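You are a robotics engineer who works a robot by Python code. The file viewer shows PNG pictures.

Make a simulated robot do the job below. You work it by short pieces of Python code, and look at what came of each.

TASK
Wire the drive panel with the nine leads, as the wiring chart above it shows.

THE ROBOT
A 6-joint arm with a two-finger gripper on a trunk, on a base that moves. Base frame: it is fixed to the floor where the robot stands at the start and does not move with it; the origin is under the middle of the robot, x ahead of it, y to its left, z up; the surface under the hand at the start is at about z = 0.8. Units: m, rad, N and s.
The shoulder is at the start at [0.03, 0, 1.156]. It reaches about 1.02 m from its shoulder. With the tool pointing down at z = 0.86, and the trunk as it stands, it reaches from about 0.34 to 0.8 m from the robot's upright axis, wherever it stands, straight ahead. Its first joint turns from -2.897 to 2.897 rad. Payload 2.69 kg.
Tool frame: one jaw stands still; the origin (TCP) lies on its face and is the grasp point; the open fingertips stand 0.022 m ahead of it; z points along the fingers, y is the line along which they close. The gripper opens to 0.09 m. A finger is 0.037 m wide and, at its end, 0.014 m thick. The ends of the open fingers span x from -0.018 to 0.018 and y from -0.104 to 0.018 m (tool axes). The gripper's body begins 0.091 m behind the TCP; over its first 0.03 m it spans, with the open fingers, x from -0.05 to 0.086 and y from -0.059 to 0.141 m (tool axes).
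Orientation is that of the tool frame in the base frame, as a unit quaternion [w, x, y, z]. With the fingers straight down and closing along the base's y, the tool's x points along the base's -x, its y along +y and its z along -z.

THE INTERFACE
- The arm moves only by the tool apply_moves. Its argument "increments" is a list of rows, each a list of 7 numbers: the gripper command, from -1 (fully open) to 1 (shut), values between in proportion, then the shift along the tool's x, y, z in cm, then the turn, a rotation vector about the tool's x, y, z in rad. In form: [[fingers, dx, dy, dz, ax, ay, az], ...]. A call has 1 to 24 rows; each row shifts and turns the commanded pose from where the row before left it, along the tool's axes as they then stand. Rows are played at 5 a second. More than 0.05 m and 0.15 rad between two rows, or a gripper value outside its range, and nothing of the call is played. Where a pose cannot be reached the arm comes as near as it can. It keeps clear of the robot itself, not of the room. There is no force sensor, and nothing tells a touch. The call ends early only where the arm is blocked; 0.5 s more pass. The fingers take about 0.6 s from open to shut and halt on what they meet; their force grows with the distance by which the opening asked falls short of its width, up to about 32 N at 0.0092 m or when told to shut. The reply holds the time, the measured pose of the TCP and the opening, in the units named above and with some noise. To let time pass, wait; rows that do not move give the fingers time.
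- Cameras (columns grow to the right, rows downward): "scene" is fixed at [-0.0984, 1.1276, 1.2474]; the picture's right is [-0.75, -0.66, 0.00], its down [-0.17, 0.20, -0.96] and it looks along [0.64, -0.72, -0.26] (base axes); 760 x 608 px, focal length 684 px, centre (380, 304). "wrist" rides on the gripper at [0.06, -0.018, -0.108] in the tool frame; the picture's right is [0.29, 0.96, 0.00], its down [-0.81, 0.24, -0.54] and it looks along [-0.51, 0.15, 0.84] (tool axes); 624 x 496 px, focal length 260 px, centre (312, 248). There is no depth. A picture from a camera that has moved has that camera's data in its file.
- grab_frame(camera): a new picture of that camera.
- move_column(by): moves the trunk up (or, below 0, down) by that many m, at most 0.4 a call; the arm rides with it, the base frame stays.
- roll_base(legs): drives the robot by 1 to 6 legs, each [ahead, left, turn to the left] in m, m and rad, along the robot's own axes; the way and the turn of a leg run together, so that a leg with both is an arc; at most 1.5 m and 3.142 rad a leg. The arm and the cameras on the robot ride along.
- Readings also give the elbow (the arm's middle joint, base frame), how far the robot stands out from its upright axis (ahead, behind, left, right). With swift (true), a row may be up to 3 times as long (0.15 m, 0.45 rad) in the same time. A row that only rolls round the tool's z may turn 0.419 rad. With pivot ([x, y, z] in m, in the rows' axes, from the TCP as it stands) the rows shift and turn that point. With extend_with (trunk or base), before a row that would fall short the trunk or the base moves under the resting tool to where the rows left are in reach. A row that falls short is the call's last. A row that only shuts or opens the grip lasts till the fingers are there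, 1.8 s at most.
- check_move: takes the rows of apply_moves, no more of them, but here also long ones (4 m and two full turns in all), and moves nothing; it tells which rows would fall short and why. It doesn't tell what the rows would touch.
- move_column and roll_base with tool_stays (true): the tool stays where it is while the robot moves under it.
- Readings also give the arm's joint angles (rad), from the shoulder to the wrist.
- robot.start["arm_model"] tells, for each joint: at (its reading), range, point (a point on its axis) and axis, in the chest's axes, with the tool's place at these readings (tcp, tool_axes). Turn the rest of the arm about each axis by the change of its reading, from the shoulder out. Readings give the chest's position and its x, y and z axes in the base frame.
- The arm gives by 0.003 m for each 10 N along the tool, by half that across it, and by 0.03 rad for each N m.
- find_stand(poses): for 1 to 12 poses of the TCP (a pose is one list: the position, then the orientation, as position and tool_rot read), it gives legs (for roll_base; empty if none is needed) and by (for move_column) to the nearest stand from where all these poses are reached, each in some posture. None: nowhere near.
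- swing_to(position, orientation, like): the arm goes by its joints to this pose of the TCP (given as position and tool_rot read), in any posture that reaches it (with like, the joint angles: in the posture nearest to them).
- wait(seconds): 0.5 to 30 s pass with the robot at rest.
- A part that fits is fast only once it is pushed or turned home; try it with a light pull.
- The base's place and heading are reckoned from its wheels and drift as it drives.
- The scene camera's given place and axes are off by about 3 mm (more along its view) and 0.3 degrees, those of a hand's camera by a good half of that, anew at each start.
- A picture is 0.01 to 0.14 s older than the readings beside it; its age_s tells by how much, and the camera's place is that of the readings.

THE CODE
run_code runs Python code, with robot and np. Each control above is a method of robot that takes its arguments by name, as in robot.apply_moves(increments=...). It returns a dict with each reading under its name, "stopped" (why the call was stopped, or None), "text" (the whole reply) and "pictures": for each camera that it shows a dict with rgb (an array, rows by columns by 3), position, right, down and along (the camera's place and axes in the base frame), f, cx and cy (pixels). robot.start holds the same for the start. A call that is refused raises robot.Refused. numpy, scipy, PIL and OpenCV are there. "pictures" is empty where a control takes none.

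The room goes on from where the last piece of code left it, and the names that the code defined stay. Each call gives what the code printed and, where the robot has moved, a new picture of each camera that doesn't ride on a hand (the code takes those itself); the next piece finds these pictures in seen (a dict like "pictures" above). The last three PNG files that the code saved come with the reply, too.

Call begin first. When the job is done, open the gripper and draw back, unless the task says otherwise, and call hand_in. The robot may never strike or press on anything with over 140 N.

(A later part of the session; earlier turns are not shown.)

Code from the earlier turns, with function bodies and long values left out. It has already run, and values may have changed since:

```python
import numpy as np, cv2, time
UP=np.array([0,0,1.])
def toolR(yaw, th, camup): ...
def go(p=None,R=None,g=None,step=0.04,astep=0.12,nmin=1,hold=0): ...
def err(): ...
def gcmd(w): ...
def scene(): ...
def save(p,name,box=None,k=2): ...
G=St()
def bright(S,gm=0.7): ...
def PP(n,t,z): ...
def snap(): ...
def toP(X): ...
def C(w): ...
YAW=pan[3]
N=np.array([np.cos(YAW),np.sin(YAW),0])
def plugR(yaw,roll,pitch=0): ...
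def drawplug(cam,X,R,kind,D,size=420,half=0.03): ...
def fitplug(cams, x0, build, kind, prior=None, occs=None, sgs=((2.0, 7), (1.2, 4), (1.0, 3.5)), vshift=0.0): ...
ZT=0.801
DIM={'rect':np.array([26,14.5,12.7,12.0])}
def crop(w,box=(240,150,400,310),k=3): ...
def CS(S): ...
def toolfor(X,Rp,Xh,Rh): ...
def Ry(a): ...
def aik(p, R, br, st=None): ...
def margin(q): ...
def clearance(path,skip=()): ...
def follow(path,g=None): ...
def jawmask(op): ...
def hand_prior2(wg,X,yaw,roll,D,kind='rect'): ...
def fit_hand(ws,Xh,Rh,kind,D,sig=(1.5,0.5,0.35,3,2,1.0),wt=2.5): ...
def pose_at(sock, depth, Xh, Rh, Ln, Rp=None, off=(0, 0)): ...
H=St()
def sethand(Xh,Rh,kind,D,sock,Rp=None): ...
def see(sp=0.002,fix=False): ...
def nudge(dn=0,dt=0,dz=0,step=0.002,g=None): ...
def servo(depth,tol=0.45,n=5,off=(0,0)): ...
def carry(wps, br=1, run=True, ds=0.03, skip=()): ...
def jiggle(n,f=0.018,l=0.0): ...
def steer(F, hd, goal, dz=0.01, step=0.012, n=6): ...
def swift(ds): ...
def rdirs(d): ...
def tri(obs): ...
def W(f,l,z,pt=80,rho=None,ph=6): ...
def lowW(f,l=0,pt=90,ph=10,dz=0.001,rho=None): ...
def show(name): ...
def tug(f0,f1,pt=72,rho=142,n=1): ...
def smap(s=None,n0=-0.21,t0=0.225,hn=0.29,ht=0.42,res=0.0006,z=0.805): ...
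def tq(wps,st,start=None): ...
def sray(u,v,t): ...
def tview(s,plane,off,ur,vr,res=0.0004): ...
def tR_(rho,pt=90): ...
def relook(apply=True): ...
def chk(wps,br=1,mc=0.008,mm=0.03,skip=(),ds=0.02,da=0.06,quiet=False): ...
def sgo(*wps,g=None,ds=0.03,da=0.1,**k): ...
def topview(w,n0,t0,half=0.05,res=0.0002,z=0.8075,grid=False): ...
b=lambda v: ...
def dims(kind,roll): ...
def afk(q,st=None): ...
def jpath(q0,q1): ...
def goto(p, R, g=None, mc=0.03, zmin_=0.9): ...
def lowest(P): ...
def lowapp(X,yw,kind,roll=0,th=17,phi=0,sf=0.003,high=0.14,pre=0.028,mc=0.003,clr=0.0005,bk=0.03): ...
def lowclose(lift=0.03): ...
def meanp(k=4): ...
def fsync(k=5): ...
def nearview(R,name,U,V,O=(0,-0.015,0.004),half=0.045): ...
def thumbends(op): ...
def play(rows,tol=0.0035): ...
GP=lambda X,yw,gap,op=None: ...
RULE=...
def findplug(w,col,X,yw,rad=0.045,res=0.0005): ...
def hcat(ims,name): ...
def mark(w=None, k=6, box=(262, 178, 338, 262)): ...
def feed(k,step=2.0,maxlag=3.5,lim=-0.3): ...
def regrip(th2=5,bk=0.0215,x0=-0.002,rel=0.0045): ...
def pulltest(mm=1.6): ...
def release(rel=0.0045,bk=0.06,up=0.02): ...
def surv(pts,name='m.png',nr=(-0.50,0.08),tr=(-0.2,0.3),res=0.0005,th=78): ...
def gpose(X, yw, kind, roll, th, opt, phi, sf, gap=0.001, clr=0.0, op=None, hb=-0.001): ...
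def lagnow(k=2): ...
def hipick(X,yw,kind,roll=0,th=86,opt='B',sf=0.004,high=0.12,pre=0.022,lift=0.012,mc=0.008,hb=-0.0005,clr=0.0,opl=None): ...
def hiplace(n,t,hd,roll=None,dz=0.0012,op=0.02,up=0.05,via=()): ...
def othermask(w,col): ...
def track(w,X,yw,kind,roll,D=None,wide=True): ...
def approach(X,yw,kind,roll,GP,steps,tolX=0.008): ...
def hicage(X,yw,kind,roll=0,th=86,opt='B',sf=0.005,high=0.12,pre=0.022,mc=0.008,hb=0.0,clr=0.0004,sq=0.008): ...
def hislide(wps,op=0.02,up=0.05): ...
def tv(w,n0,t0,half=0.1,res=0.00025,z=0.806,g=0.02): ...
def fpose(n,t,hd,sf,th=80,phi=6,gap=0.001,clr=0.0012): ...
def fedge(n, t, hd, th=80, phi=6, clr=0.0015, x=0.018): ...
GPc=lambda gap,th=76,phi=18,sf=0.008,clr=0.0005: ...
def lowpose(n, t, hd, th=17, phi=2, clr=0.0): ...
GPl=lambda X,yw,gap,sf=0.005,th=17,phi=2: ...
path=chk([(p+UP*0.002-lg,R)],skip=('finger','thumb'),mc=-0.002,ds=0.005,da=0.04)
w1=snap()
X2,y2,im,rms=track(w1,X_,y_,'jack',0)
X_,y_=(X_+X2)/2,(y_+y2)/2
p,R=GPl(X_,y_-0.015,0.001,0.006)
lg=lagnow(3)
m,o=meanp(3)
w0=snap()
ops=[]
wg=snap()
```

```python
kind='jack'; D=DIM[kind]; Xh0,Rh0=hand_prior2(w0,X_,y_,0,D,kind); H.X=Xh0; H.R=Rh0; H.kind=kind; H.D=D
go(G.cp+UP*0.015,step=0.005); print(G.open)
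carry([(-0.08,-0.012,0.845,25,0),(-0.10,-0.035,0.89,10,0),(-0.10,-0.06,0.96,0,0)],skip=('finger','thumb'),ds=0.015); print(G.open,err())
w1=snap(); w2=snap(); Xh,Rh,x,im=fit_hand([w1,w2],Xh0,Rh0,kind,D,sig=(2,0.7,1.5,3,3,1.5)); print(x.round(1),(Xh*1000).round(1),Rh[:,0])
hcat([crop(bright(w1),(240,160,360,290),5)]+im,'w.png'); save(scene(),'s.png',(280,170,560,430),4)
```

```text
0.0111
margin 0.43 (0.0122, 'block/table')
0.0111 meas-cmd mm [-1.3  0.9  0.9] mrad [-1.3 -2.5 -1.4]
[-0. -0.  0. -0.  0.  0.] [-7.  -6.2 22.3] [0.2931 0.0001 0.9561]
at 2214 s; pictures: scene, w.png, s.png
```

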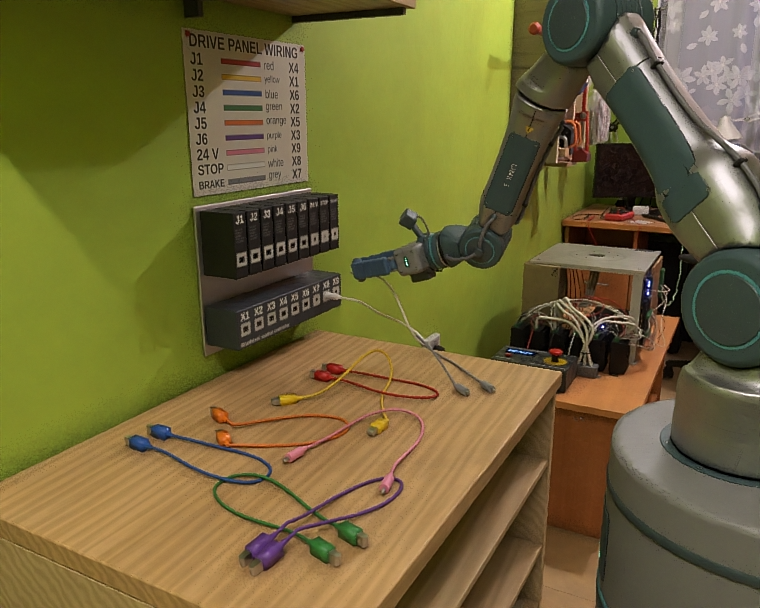

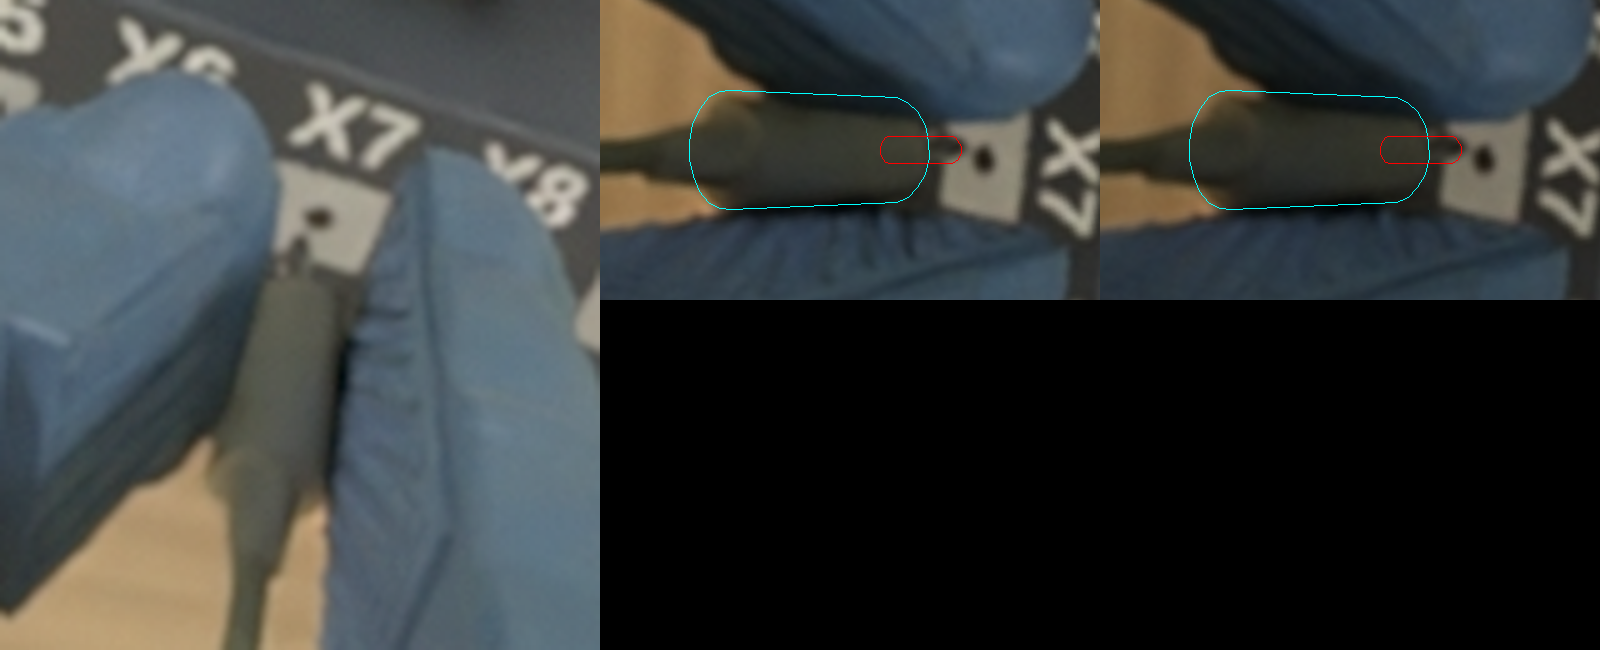

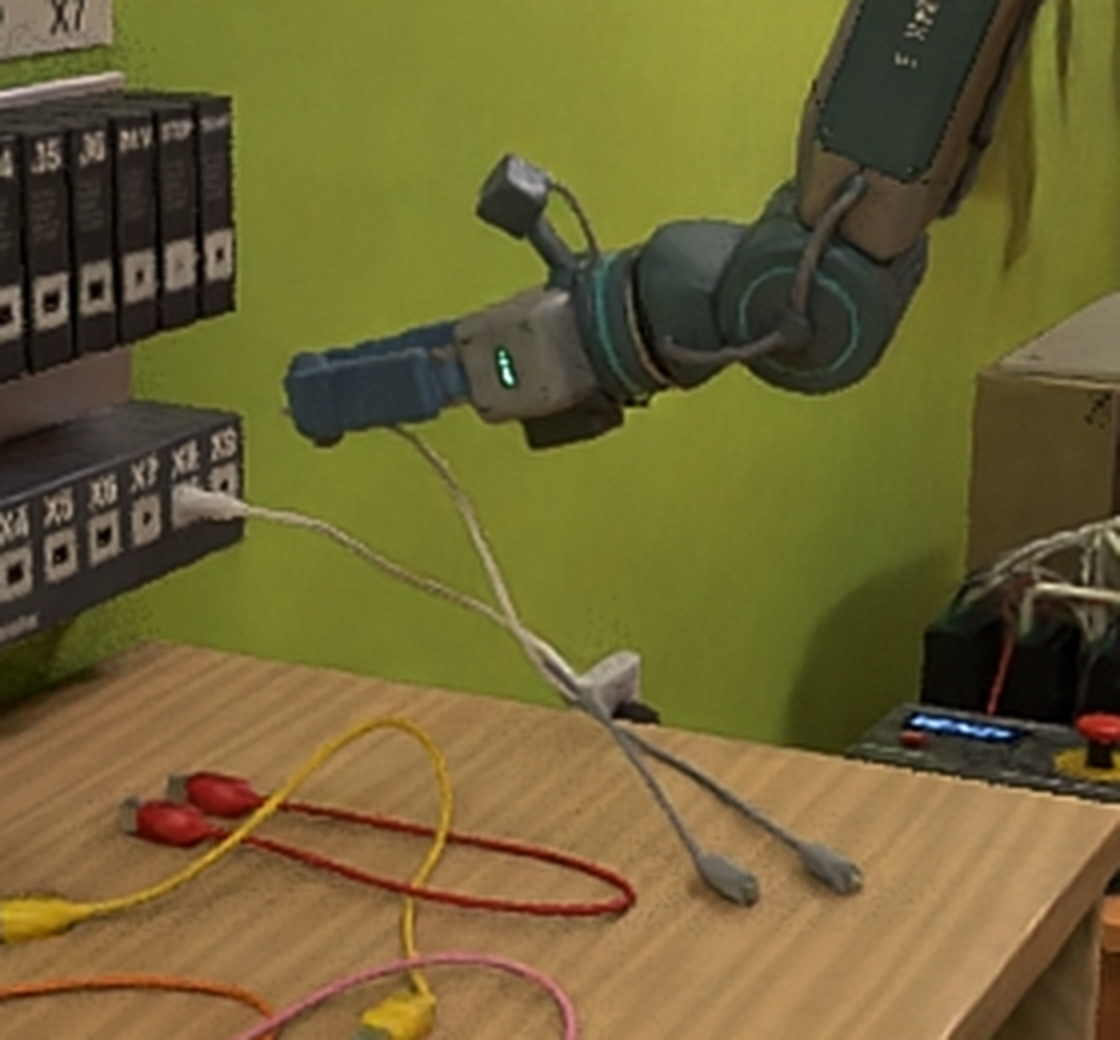

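```python
Xh,Rh,x,im=fit_hand([wg],Xh0,Rh0,kind,D,sig=(1.5,0.7,0.5,3,2,1.0)); print(x.round(1),(Xh*1000).round(1),Rh[:,0])
sethand(Xh,Rh,kind,D,'J8'); H.Wd=0.013; H.col='white'; Ln=D[3]/1000
sgo(pose_at('J8',-0.03,Xh,Rh,D[3]),skip=('finger','thumb')); print(see(0.004,True)); ims=[mark(k=4)]
sgo(pose_at('J8',-0.010,Xh,Rh,D[3]),skip=('finger','thumb')); print(see(0.003,True)); ims.append(mark(k=4)); servo(-4); ims.append(mark(k=4)); hcat(ims,'w.png'); hcat(im,'f.png'); save(scene(),'s.png',(300,200,400,290),10)
```

```text
[-0.3  0.6  0.   0.1 -0.8 -0.1] [-7.1 -5.7 22. ] [ 0.2922 -0.0083  0.9563]
tip [-31.3  -0.3   3.4] lag [-1.3  0.8  3.3] rot [-9. -6.  3.] k 13 rms 0.08 open 0.0111
tip [-11.3   1.    3. ] lag [-0.7 -0.1  2.9] rot [-9. -6.  3.] k 12 rms 0.09 open 0.0111
2 tip [-3.9 -0.   0.3] lag [0.1 0.4 2.3] rot [-9. -6.  3.] k 10 rms 0.08 open 0.0111
at 2219 s; pictures: scene, w.png, f.png, s.png
```

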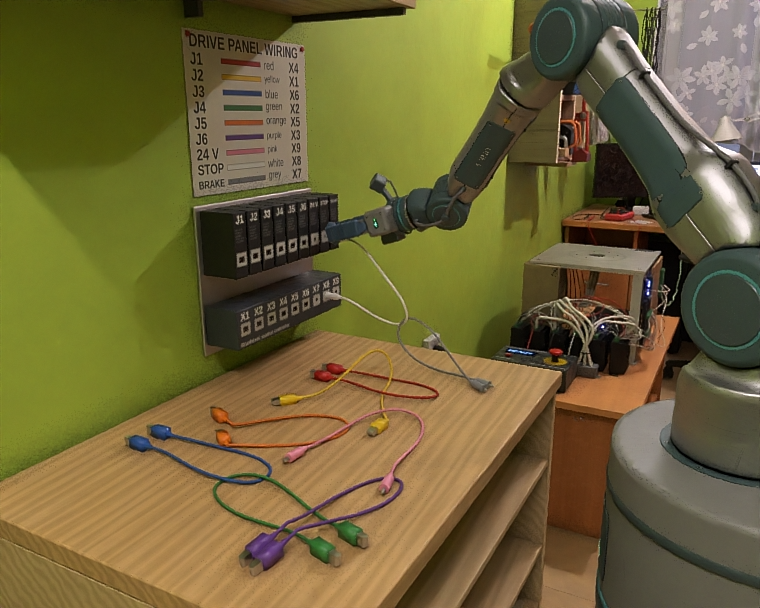

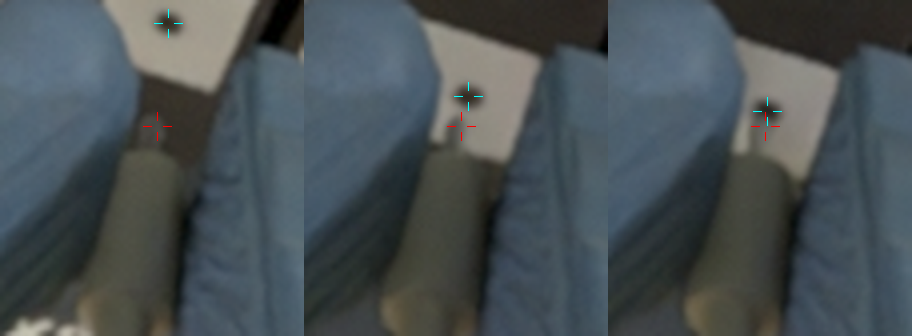

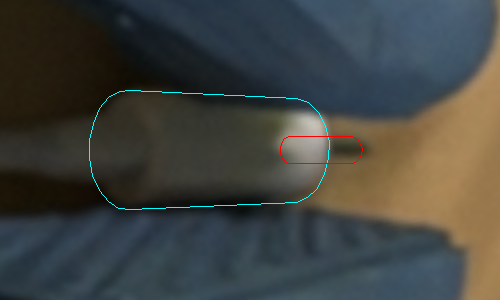

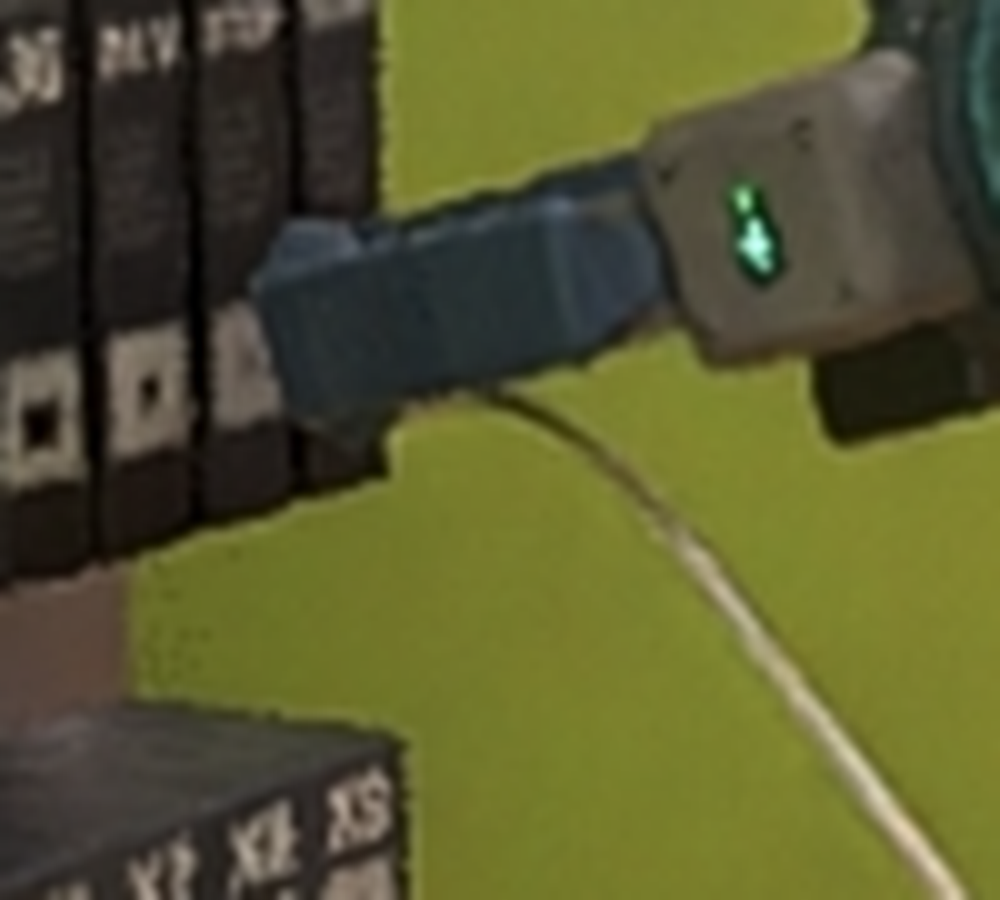

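```python
H.X=H.X+np.array([0,-0.0007,0]); servo(-3); ims=[mark(k=4)]
G.push=True; H.lag0=H.lag.copy(); feed(6); hcat(ims,'w.png')
```

```text
2 tip [-3.5 -0.2 -0.4] lag [-0.4  0.3  2.2] rot [-9. -7.  4.] k 10 rms 0.09 open 0.0111
tip [-1.9 -0.2  0. ] lag [-0.9  0.3  2.6] rot [-9. -7.  3.] k 10 rms 0.10 open 0.0111 dlag [-0.4  0.   0.5] corner -7.2
tip [0.2 0.1 1. ] lag [-0.8  0.5  3.5] rot [-9. -9.  6.] k 11 rms 0.08 open 0.0111 dlag [-0.3  0.2  1.3] corner -5.1
tip [1.4 0.1 1. ] lag [-1.6  0.4  3.6] rot [-8. -8.  7.] k 11 rms 0.08 open 0.0111 dlag [-1.1  0.2  1.4] corner -3.9
tip [4.  0.1 1. ] lag [-1.   0.5  3.6] rot [-8. -8.  7.] k 10 rms 0.05 open 0.0111 dlag [-0.5  0.2  1.4] corner -1.4
tip [5.  0.1 1. ] lag [-2.   0.6  3.6] rot [-8. -9.  5.] k 9 rms 0.06 open 0.0111 dlag [-1.5  0.3  1.4] corner -0.3
tip [5.7 0.1 1.1] lag [-3.3  0.5  3.7] rot [-8. -5.  7.] k 9 rms 0.05 open 0.0111 dlag [-2.8  0.2  1.5] corner 0.4
at 2223 s; pictures: scene, w.png
```

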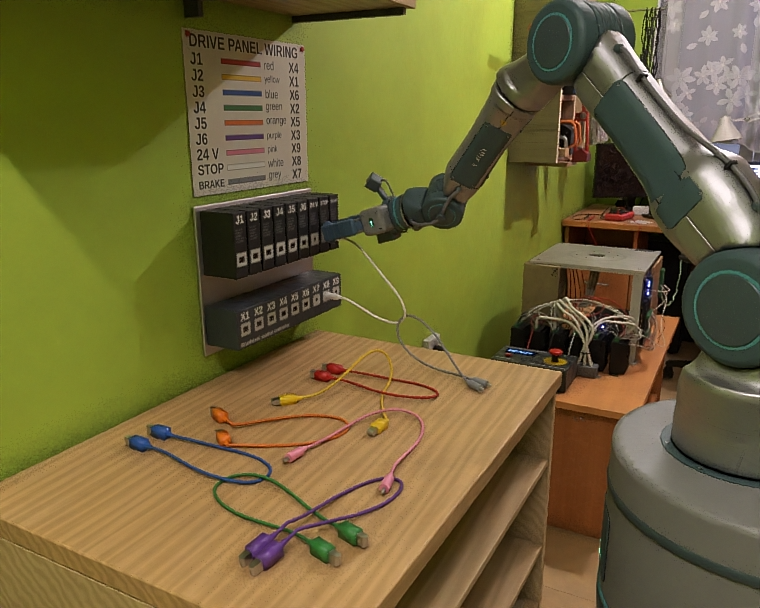

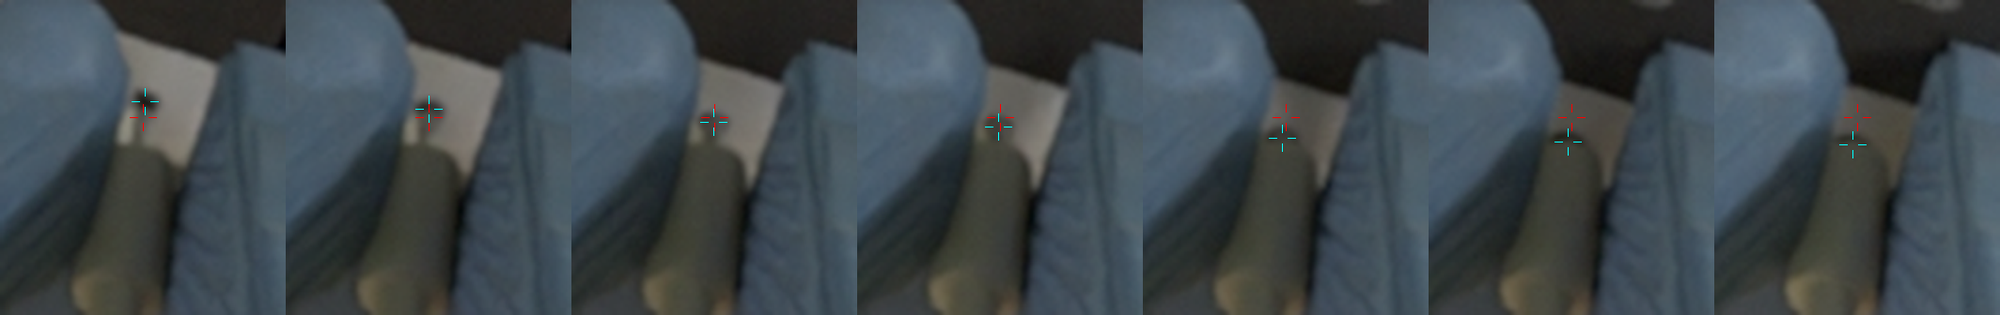

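```python
H.X=H.X-H.tR.T@UP*0.001; nudge(-1.5); print(see()); regrip(); ims=[crop(bright(H.wrel),(265,185,345,275),4),mark(k=4)]
H.lag0=H.lag.copy(); feed(9,1.5,maxlag=6.5,lim=0.5); hcat(ims[:2]+ims[-4:],'w.png'); save(scene(),'s.png',(300,200,400,290),10)
```

```text
tip [5.7 0.1 0. ] lag [-1.8  0.5  3.7] rot [-8. -5.  7.] k 9 rms 0.05 open 0.0111
before closing tip [ 6.4 -0.9  1.2] lag [ 0.2 -0.4  3.1] rot [-2. -9.  1.] k 8 rms 0.05 open 0.0170
closed 0.0119 0.0114 tip [ 6.6 -0.3  0.5] lag [0.5 0.  2.6] rot [-3. -6.  4.] k 10 rms 0.06 open 0.0114 corner -8.1
tip [ 6.6 -0.3  0.5] lag [-1.   0.1  2.6] rot [-2. -5.  4.] k 10 rms 0.05 open 0.0114 dlag [-1.5  0.   0. ] corner -8.1
tip [ 6.7 -0.3  0.5] lag [-2.5  0.   2.7] rot [-2. -5.  4.] k 10 rms 0.06 open 0.0114 dlag [-3.  0.  0.] corner -8.1
tip [ 7.1 -0.3  0.5] lag [-3.5 -0.   2.6] rot [-1. -5.  6.] k 9 rms 0.05 open 0.0114 dlag [-4.  -0.1  0. ] corner -7.6
tip [ 7.7 -0.3  0.5] lag [-4.4  0.   2.6] rot [-1. -5.  5.] k 10 rms 0.05 open 0.0114 dlag [-4.9 -0.   0. ] corner -7.0
tip [ 9.9 -0.2  0.5] lag [-3.7  0.2  2.6] rot [-1. -6.  4.] k 9 rms 0.05 open 0.0114 dlag [-4.2  0.2 -0. ] corner -4.8
tip [11.  -0.1  0.5] lag [-4.1  0.2  2.6] rot [-1. -6.  4.] k 10 rms 0.06 open 0.0114 dlag [-4.6  0.2  0. ] corner -3.7
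tip [12.  -0.1  0.6] lag [-4.6  0.3  2.6] rot [-1. -7.  4.] k 8 rms 0.06 open 0.0114 dlag [-5.1  0.2 -0. ] corner -2.8
tip [12.  -0.   0.6] lag [-6.1  0.2  2.6] rot [-1. -7.  6.] k 10 rms 0.06 open 0.0114 dlag [-6.6  0.2 -0. ] corner -2.7
at 2235 s; pictures: scene, w.png, s.png
```

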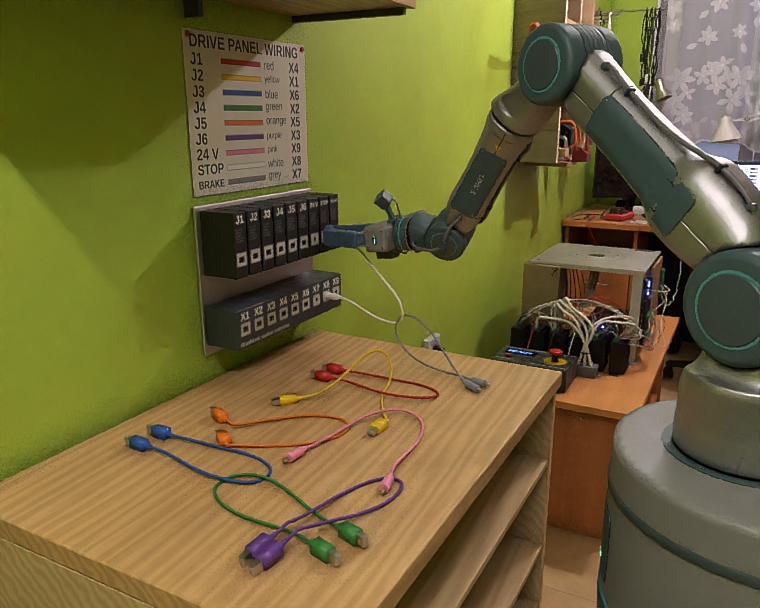

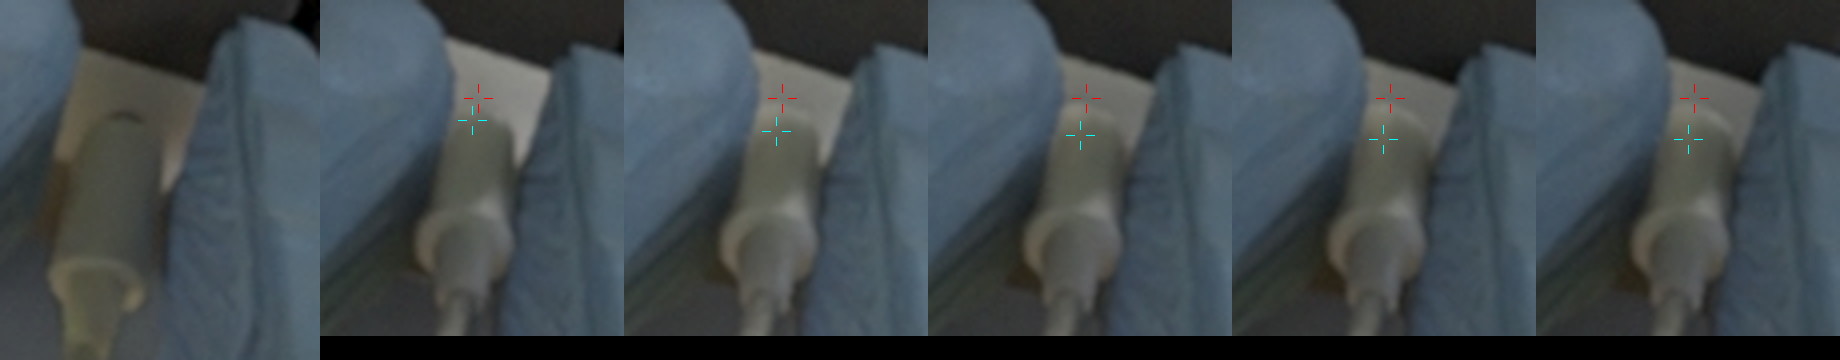

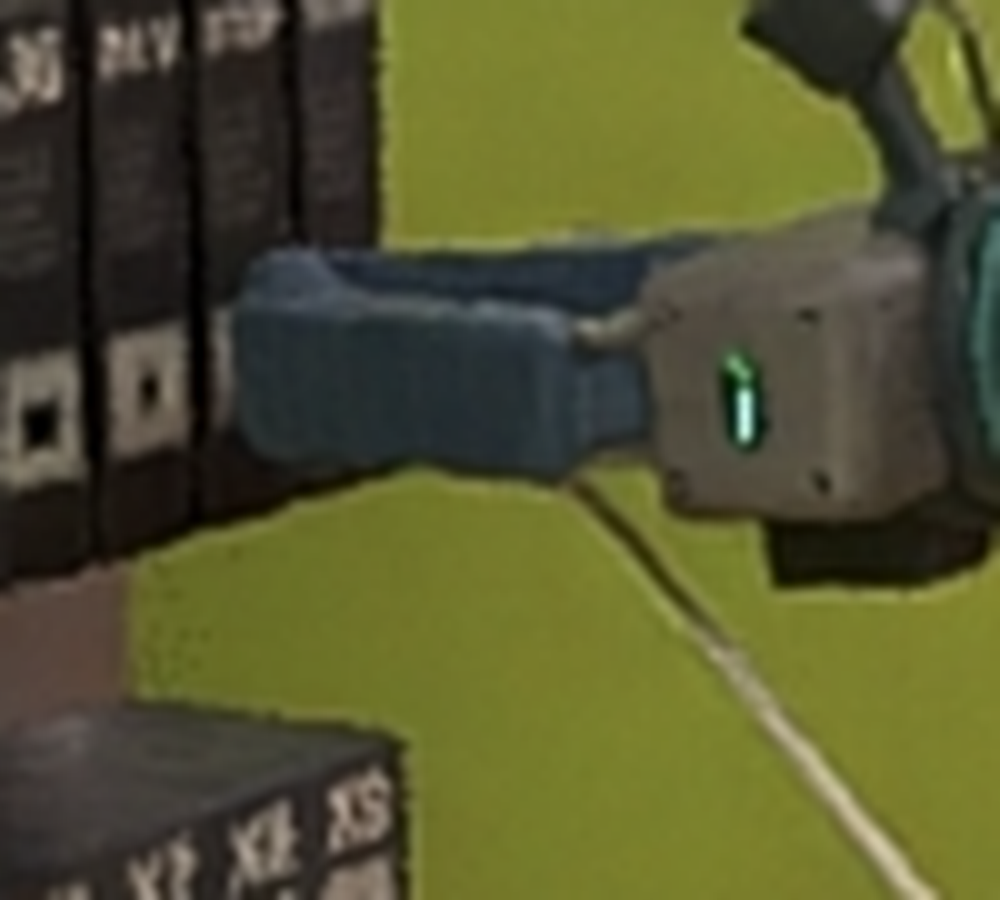

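```python
nudge(1.5); print(see()); s=pulltest(); print(s)
if s<1.0:
    release(); w=snap(); hcat([crop(bright(H.wend),(230,160,390,320),4),crop(bright(w),(230,160,390,320),4)],'w.png')
save(scene(),'s.png',(280,170,560,430),4)
```

```text
tip [12.1  0.   0.5] lag [-7.5  0.2  2.6] rot [-1. -6.  8.] k 10 rms 0.06 open 0.0114
home 12.1, unloaded 12.1, pulled 12.0 dlag [ 1.5  0.5 -0.1]
again home 12.0
0.05180779613050035
at 2242 s; pictures: scene, w.png, s.png
```

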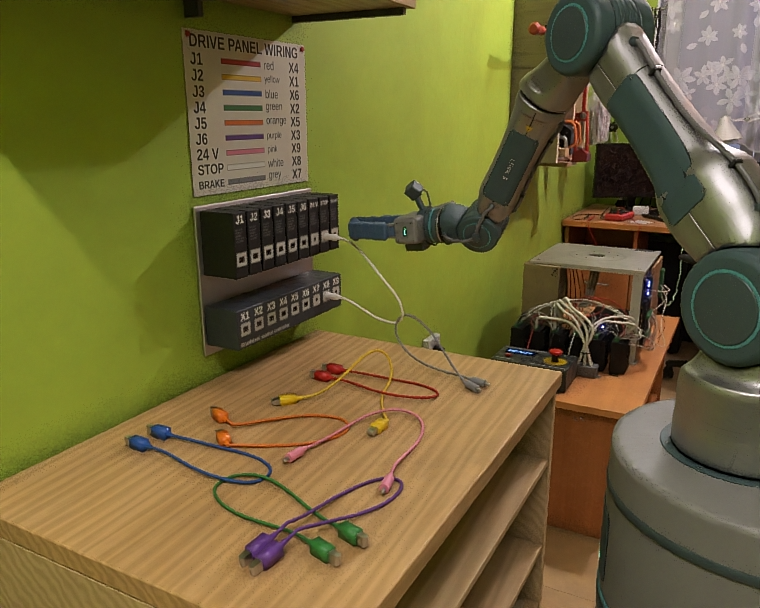

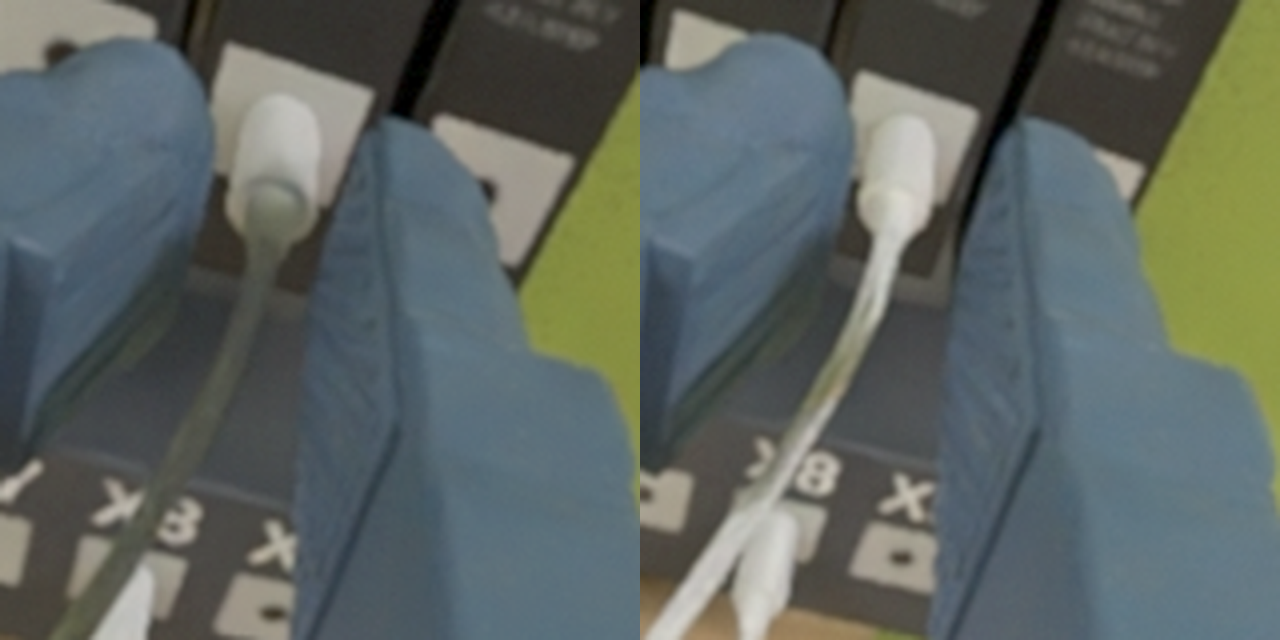

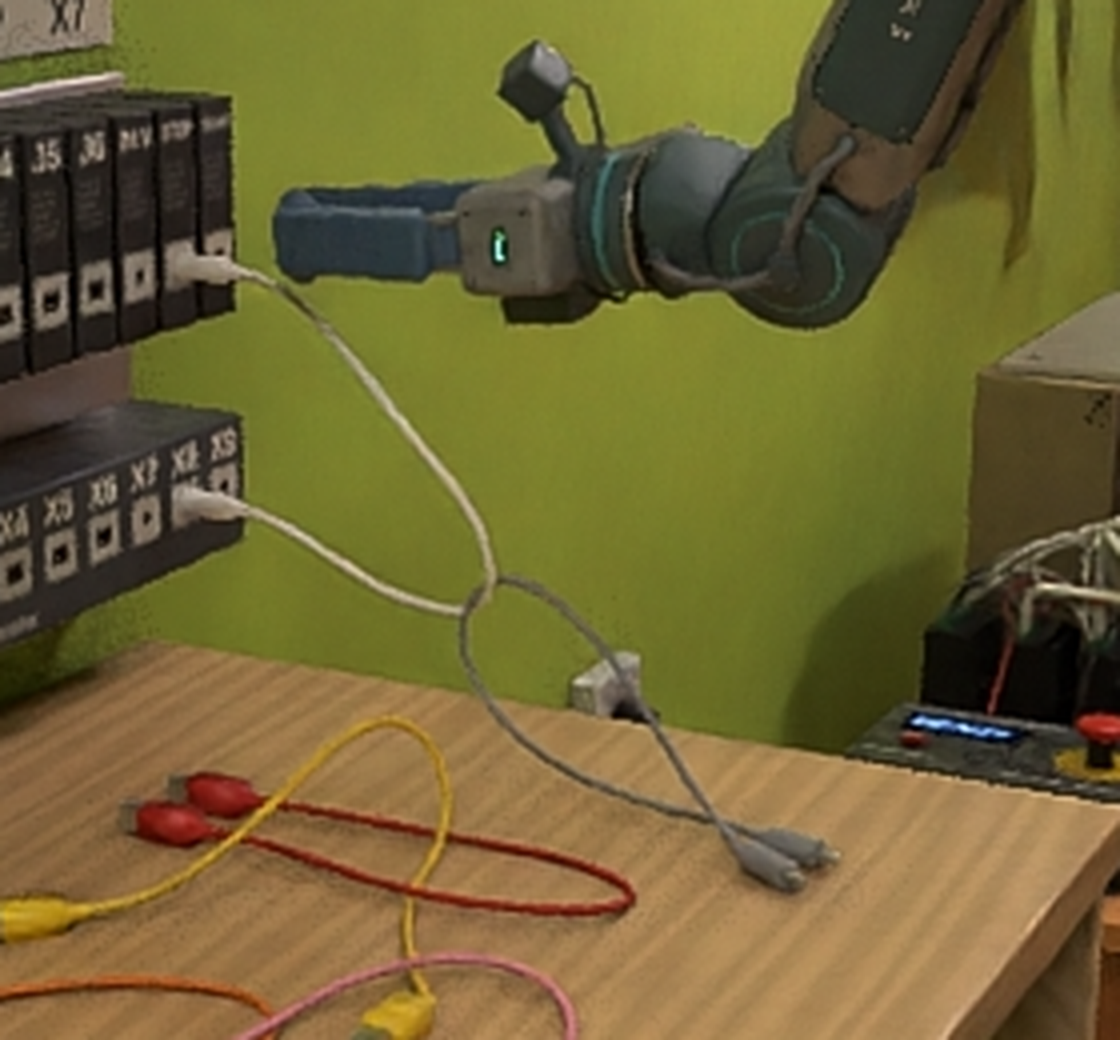

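```python
go(G.cp-N*0.05+UP*0.06,step=0.03); fsync()
Xh_t=np.array([-0.007,-0.0064,0.022]); Rh_t=toolR(0,np.radians(17),True).T
for sock in ('J9','X9'):
  for roll in (-90,-60,-40,0,40,60,90):
    Rp=plugR(YAW,np.radians(roll)); p,R=pose_at(sock,0.005,Xh_t,Rh_t,9.5,Rp)
    print(sock,roll,'y.z %.2f'%R[2,1],[round(margin(aik(p,R,1,(-0.785,t,1.05))),2) for t in (-0.3,-0.2,-0.1,0.0,0.1,0.2,0.3)],np.round(aik(p,R,1)[4:],2),clearance([(p,R)],('finger','thumb')))
R=toolR(YAW,np.radians(85),False); goto(PP(-0.27,0.03,0.98),R,g=-1); w1=snap(); sgo((PP(-0.33,-0.08,0.98),R)); w2=snap()
hcat([tv(w1,-0.27,-0.02,0.18,0.0004,0.805,0.04),tv(w2,-0.27,-0.02,0.18,0.0004,0.805,0.04)],'m.png'); S=scene(); save(S,'s.png',(360,280,520,420),7)
```

```text
resync [-3.5  0.6  3.8] [0.9 6.1 1.5]
J9 -90 y.z 1.00 [np.float64(0.55), np.float64(0.35), np.float64(0.14), np.float64(-0.08), np.float64(-0.27), np.float64(-0.06), np.float64(0.14)] [ 2.93  0.97 -1.45] (0.0644, 'body/J8')
J9 -60 y.z 0.87 [np.float64(0.59), np.float64(0.36), np.float64(0.12), np.float64(-0.13), np.float64(-0.18), np.float64(0.07), np.float64(0.33)] [ 2.8   0.75 -0.85] (0.0654, 'body/J8')
J9 -40 y.z 0.64 [np.float64(0.54), np.float64(0.29), np.float64(0.01), np.float64(-0.27), np.float64(-0.01), np.float64(0.28), np.float64(0.52)] [ 2.6   0.65 -0.35] (0.0705, 'body/J8')
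J9 0 y.z 0.00 [np.float64(0.19), np.float64(-0.12), np.float64(-0.12), np.float64(0.2), np.float64(0.5), np.float64(0.57), np.float64(0.61)] [2.09 0.67 0.74] (0.0765, 'body/J8')
J9 40 y.z -0.64 [np.float64(-0.27), np.float64(0.0), np.float64(0.27), np.float64(0.53), np.float64(0.75), np.float64(0.79), np.float64(0.84)] [1.89 0.89 1.56] (0.0822, 'body/J8')
J9 60 y.z -0.87 [np.float64(-0.15), np.float64(0.1), np.float64(0.34), np.float64(0.57), np.float64(0.78), np.float64(0.91), np.float64(0.6)] [1.9  1.01 1.87] (0.0841, 'body/J8')
J9 90 y.z -1.00 [np.float64(-0.11), np.float64(0.11), np.float64(0.32), np.float64(0.52), np.float64(0.71), np.float64(0.7), np.float64(0.46)] [1.99 1.17 2.29] (0.0641, 'block/table')
X9 -90 y.z 1.00 [np.float64(0.5), np.float64(0.31), np.float64(0.11), np.float64(-0.1), np.float64(-0.27), np.float64(-0.08), np.float64(0.1)] [ 2.95  1.13 -1.49] (0.0334, 'wrist/table')
X9 -60 y.z 0.87 [np.float64(0.5), np.float64(0.29), np.float64(0.06), np.float64(-0.15), np.float64(-0.19), np.float64(0.02), np.float64(0.24)] [ 2.85  0.93 -0.92] (0.0514, 'body/table')
X9 -40 y.z 0.64 [np.float64(0.43), np.float64(0.19), np.float64(-0.04), np.float64(-0.27), np.float64(-0.06), np.float64(0.17), np.float64(0.43)] [ 2.7   0.82 -0.48] (0.0637, 'cam/J8')
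X9 0 y.z 0.00 [np.float64(0.09), np.float64(-0.16), np.float64(-0.15), np.float64(0.1), np.float64(0.35), np.float64(0.61), np.float64(0.67)] [2.27 0.78 0.51] (0.0534, 'cam/J8')
X9 40 y.z -0.64 [np.float64(-0.27), np.float64(-0.04), np.float64(0.19), np.float64(0.42), np.float64(0.64), np.float64(0.85), np.float64(0.84)] [2.   0.95 1.36] (0.0651, 'block/table')
X9 60 y.z -0.87 [np.float64(-0.17), np.float64(0.05), np.float64(0.27), np.float64(0.48), np.float64(0.69), np.float64(0.89), np.float64(0.53)] [1.98 1.07 1.71] (0.0325, 'block/table')
X9 90 y.z -1.00 [np.float64(-0.12), np.float64(0.08), np.float64(0.29), np.float64(0.48), np.float64(0.66), np.float64(0.79), np.float64(0.42)] [2.04 1.22 2.16] (-0.0205, 'block/table')
at 2254 s; pictures: scene, m.png, s.png
```

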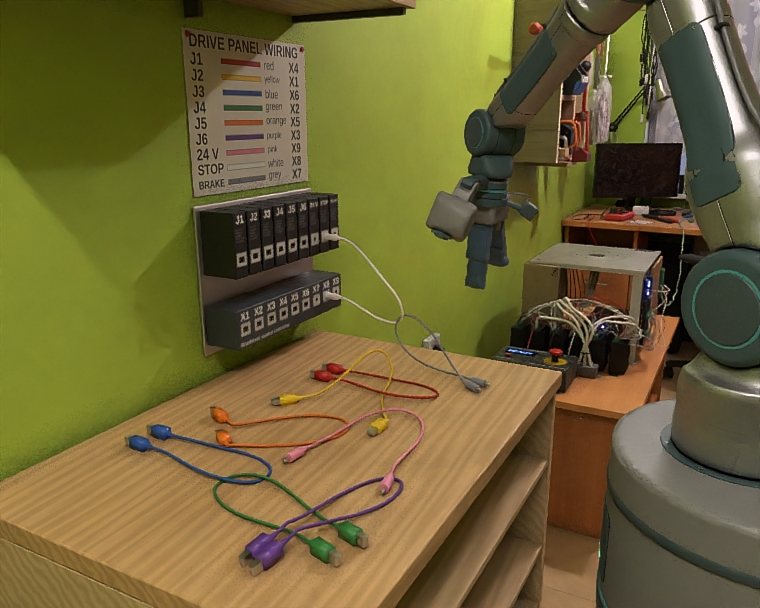

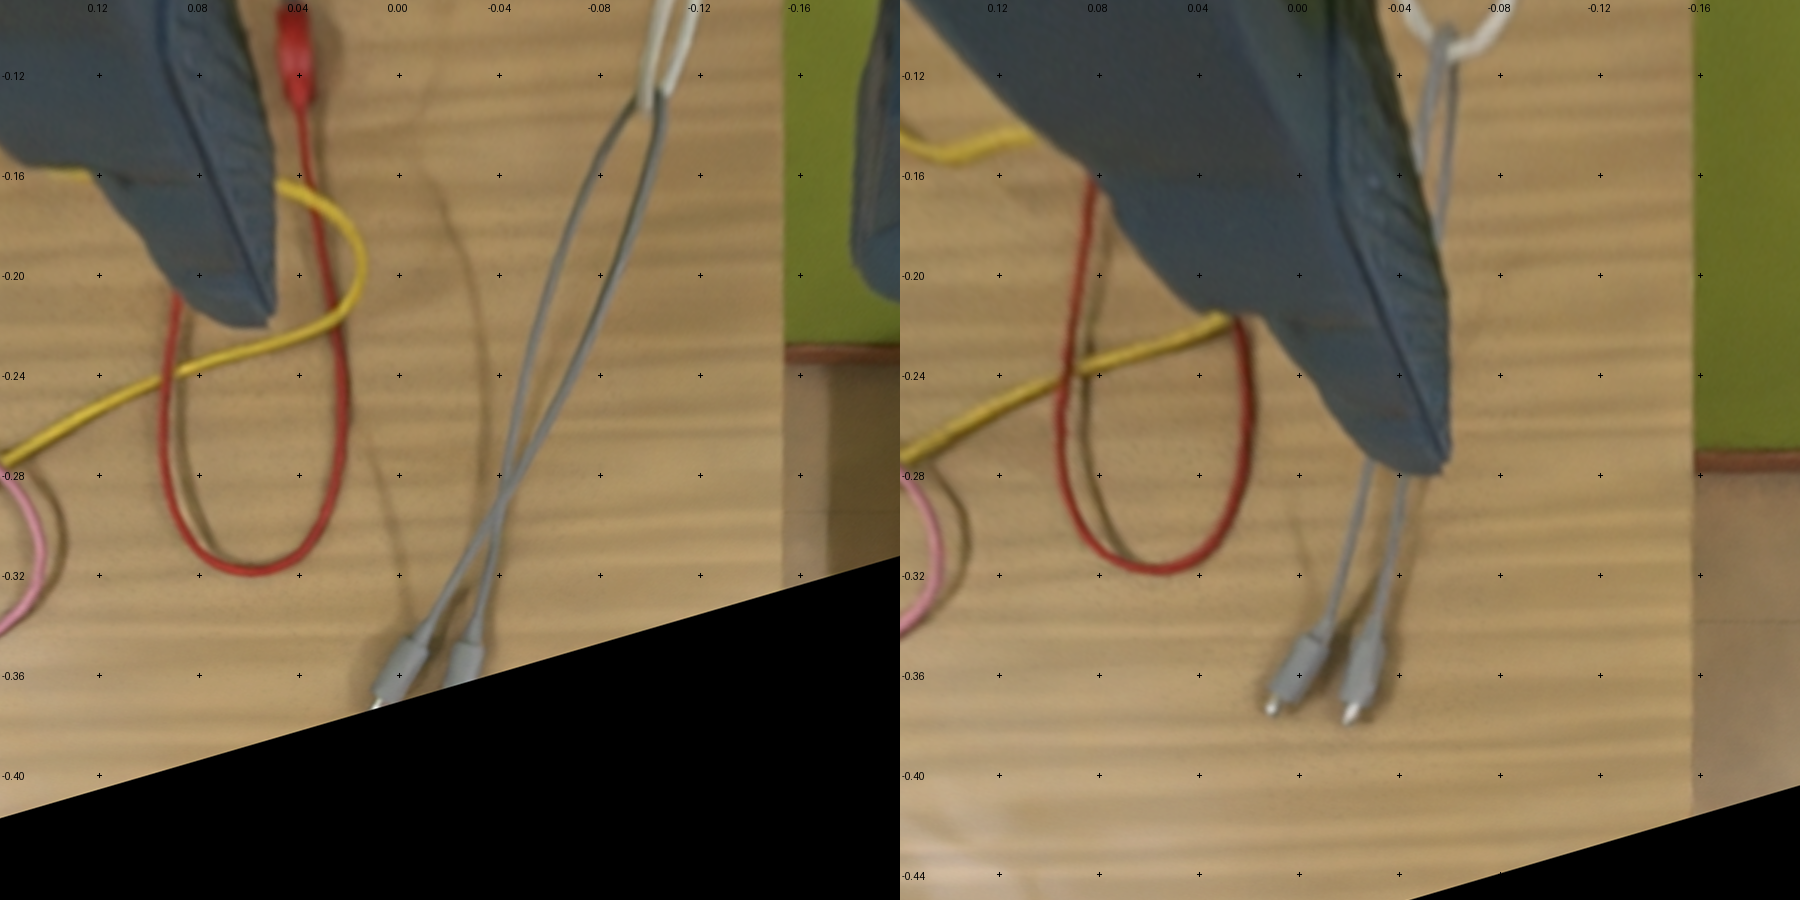

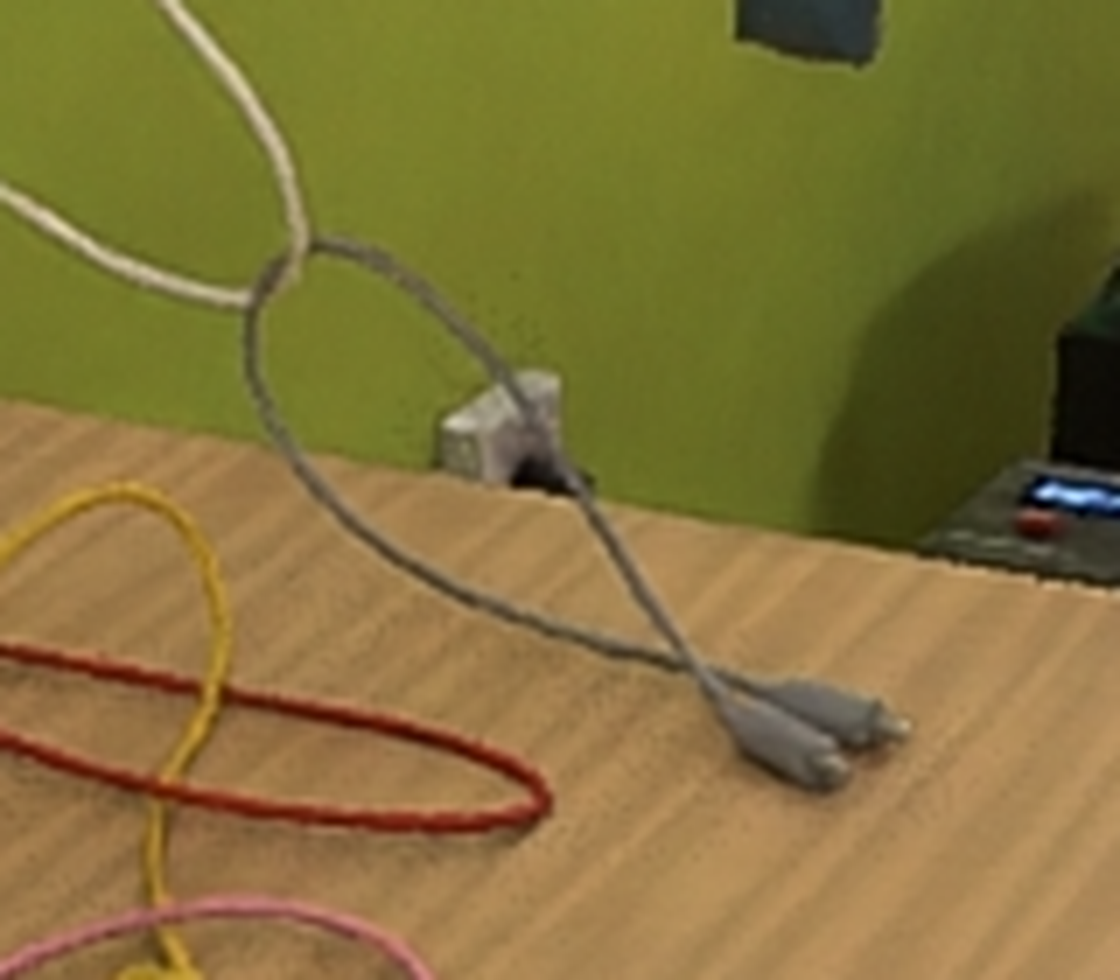

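```python
def restz(kind,pitch,roll=0):
    D=DIM[kind]; a=abs(pitch); h=dims(kind,roll)[1]/2; ht=D[2]/2000 if kind!='rect' else 0.003
    return ZT+(max(h*np.cos(a),D[3]/1000*np.sin(a)+ht*np.cos(a)) if pitch<0 else h*np.cos(a)+D[0]/1000*np.sin(a))
def track3(ws,X,yw,pt,kind,roll=0,Ss=(),sg=(4,4,15.,15.),sgs=((2.5,7),(1.6,5),(1.0,3.5))):
    # a plug that rests on the table, pitched (pt<0: nose down)
    D=DIM[kind]; cams=[C(w) for w in ws]+[CS(s) for s in Ss]
    b=lambda v:(np.r_[v[:2]/1000,restz(kind,v[3]/100,roll)],plugR(v[2]/100,roll,v[3]/100),D); x0=np.r_[X[:2]*1000,yw*100,pt*100]; sg=np.array(sg)
    occs=[jawmask(w['open'])|othermask(w,H.col) for w in ws]+[np.zeros(s['rgb'].shape[:2],bool) for s in Ss]
    xx,cs,rms,_=fitplug(cams,x0,b,kind,prior=lambda v:np.repeat((v-x0)/sg,9)*0.5,occs=occs,sgs=sgs)
    X_,R,_=b(xx); print(toP(X_),'hd %.1f pitch %.1f rms %.2f'%(np.degrees(xx[2]/100-YAW),np.degrees(xx[3]/100),rms)); return X_,xx[2]/100,xx[3]/100,[drawplug(c,X_,R,kind,D) for c in cams]
print(DIM.keys(),RULE.keys()); H.col='grey'
sgo((PP(-0.38,0.07,0.90),toolR(YAW+np.radians(70),np.radians(85),False))); w3=snap()
X_,y_,pt_,ims=track3([w2,w3],PP(-0.367,0.007,0.807),YAW+np.radians(152),np.radians(-25),'round'); hcat(ims+[drawplug(CS(S),X_,plugR(y_,0,pt_),'round',DIM['round'])],'f.png'); save(w3,'w.png',k=2)
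Rh_t=toolR(0,np.radians(12),True).T; p,R=toolfor(X_,plugR(y_,0,pt_),np.array([-0.007,-0.0075,0.021]),Rh_t); print(np.round(aik(p,R,1),2),margin(aik(p,R,1)),clearance([(p,R)],('finger','thumb')),toP(p+R@[-0.0147,0,0.0212]))
```

```text
dict_keys(['rect', 'round', 'jack']) dict_keys(['white', 'grey', 'pink', 'red', 'orange', 'yellow', 'green', 'blue', 'purple'])
[-0.3696  0.0056  0.8074] hd 146.3 pitch -8.2 rms 0.20
[0.48 1.22 0.   1.19 0.1  1.94 0.07] 0.06288744535862367 (0.0026, 'block/table') [-0.3634  0.0105  0.8001]
at 2257 s; pictures: scene, f.png, w.png
```

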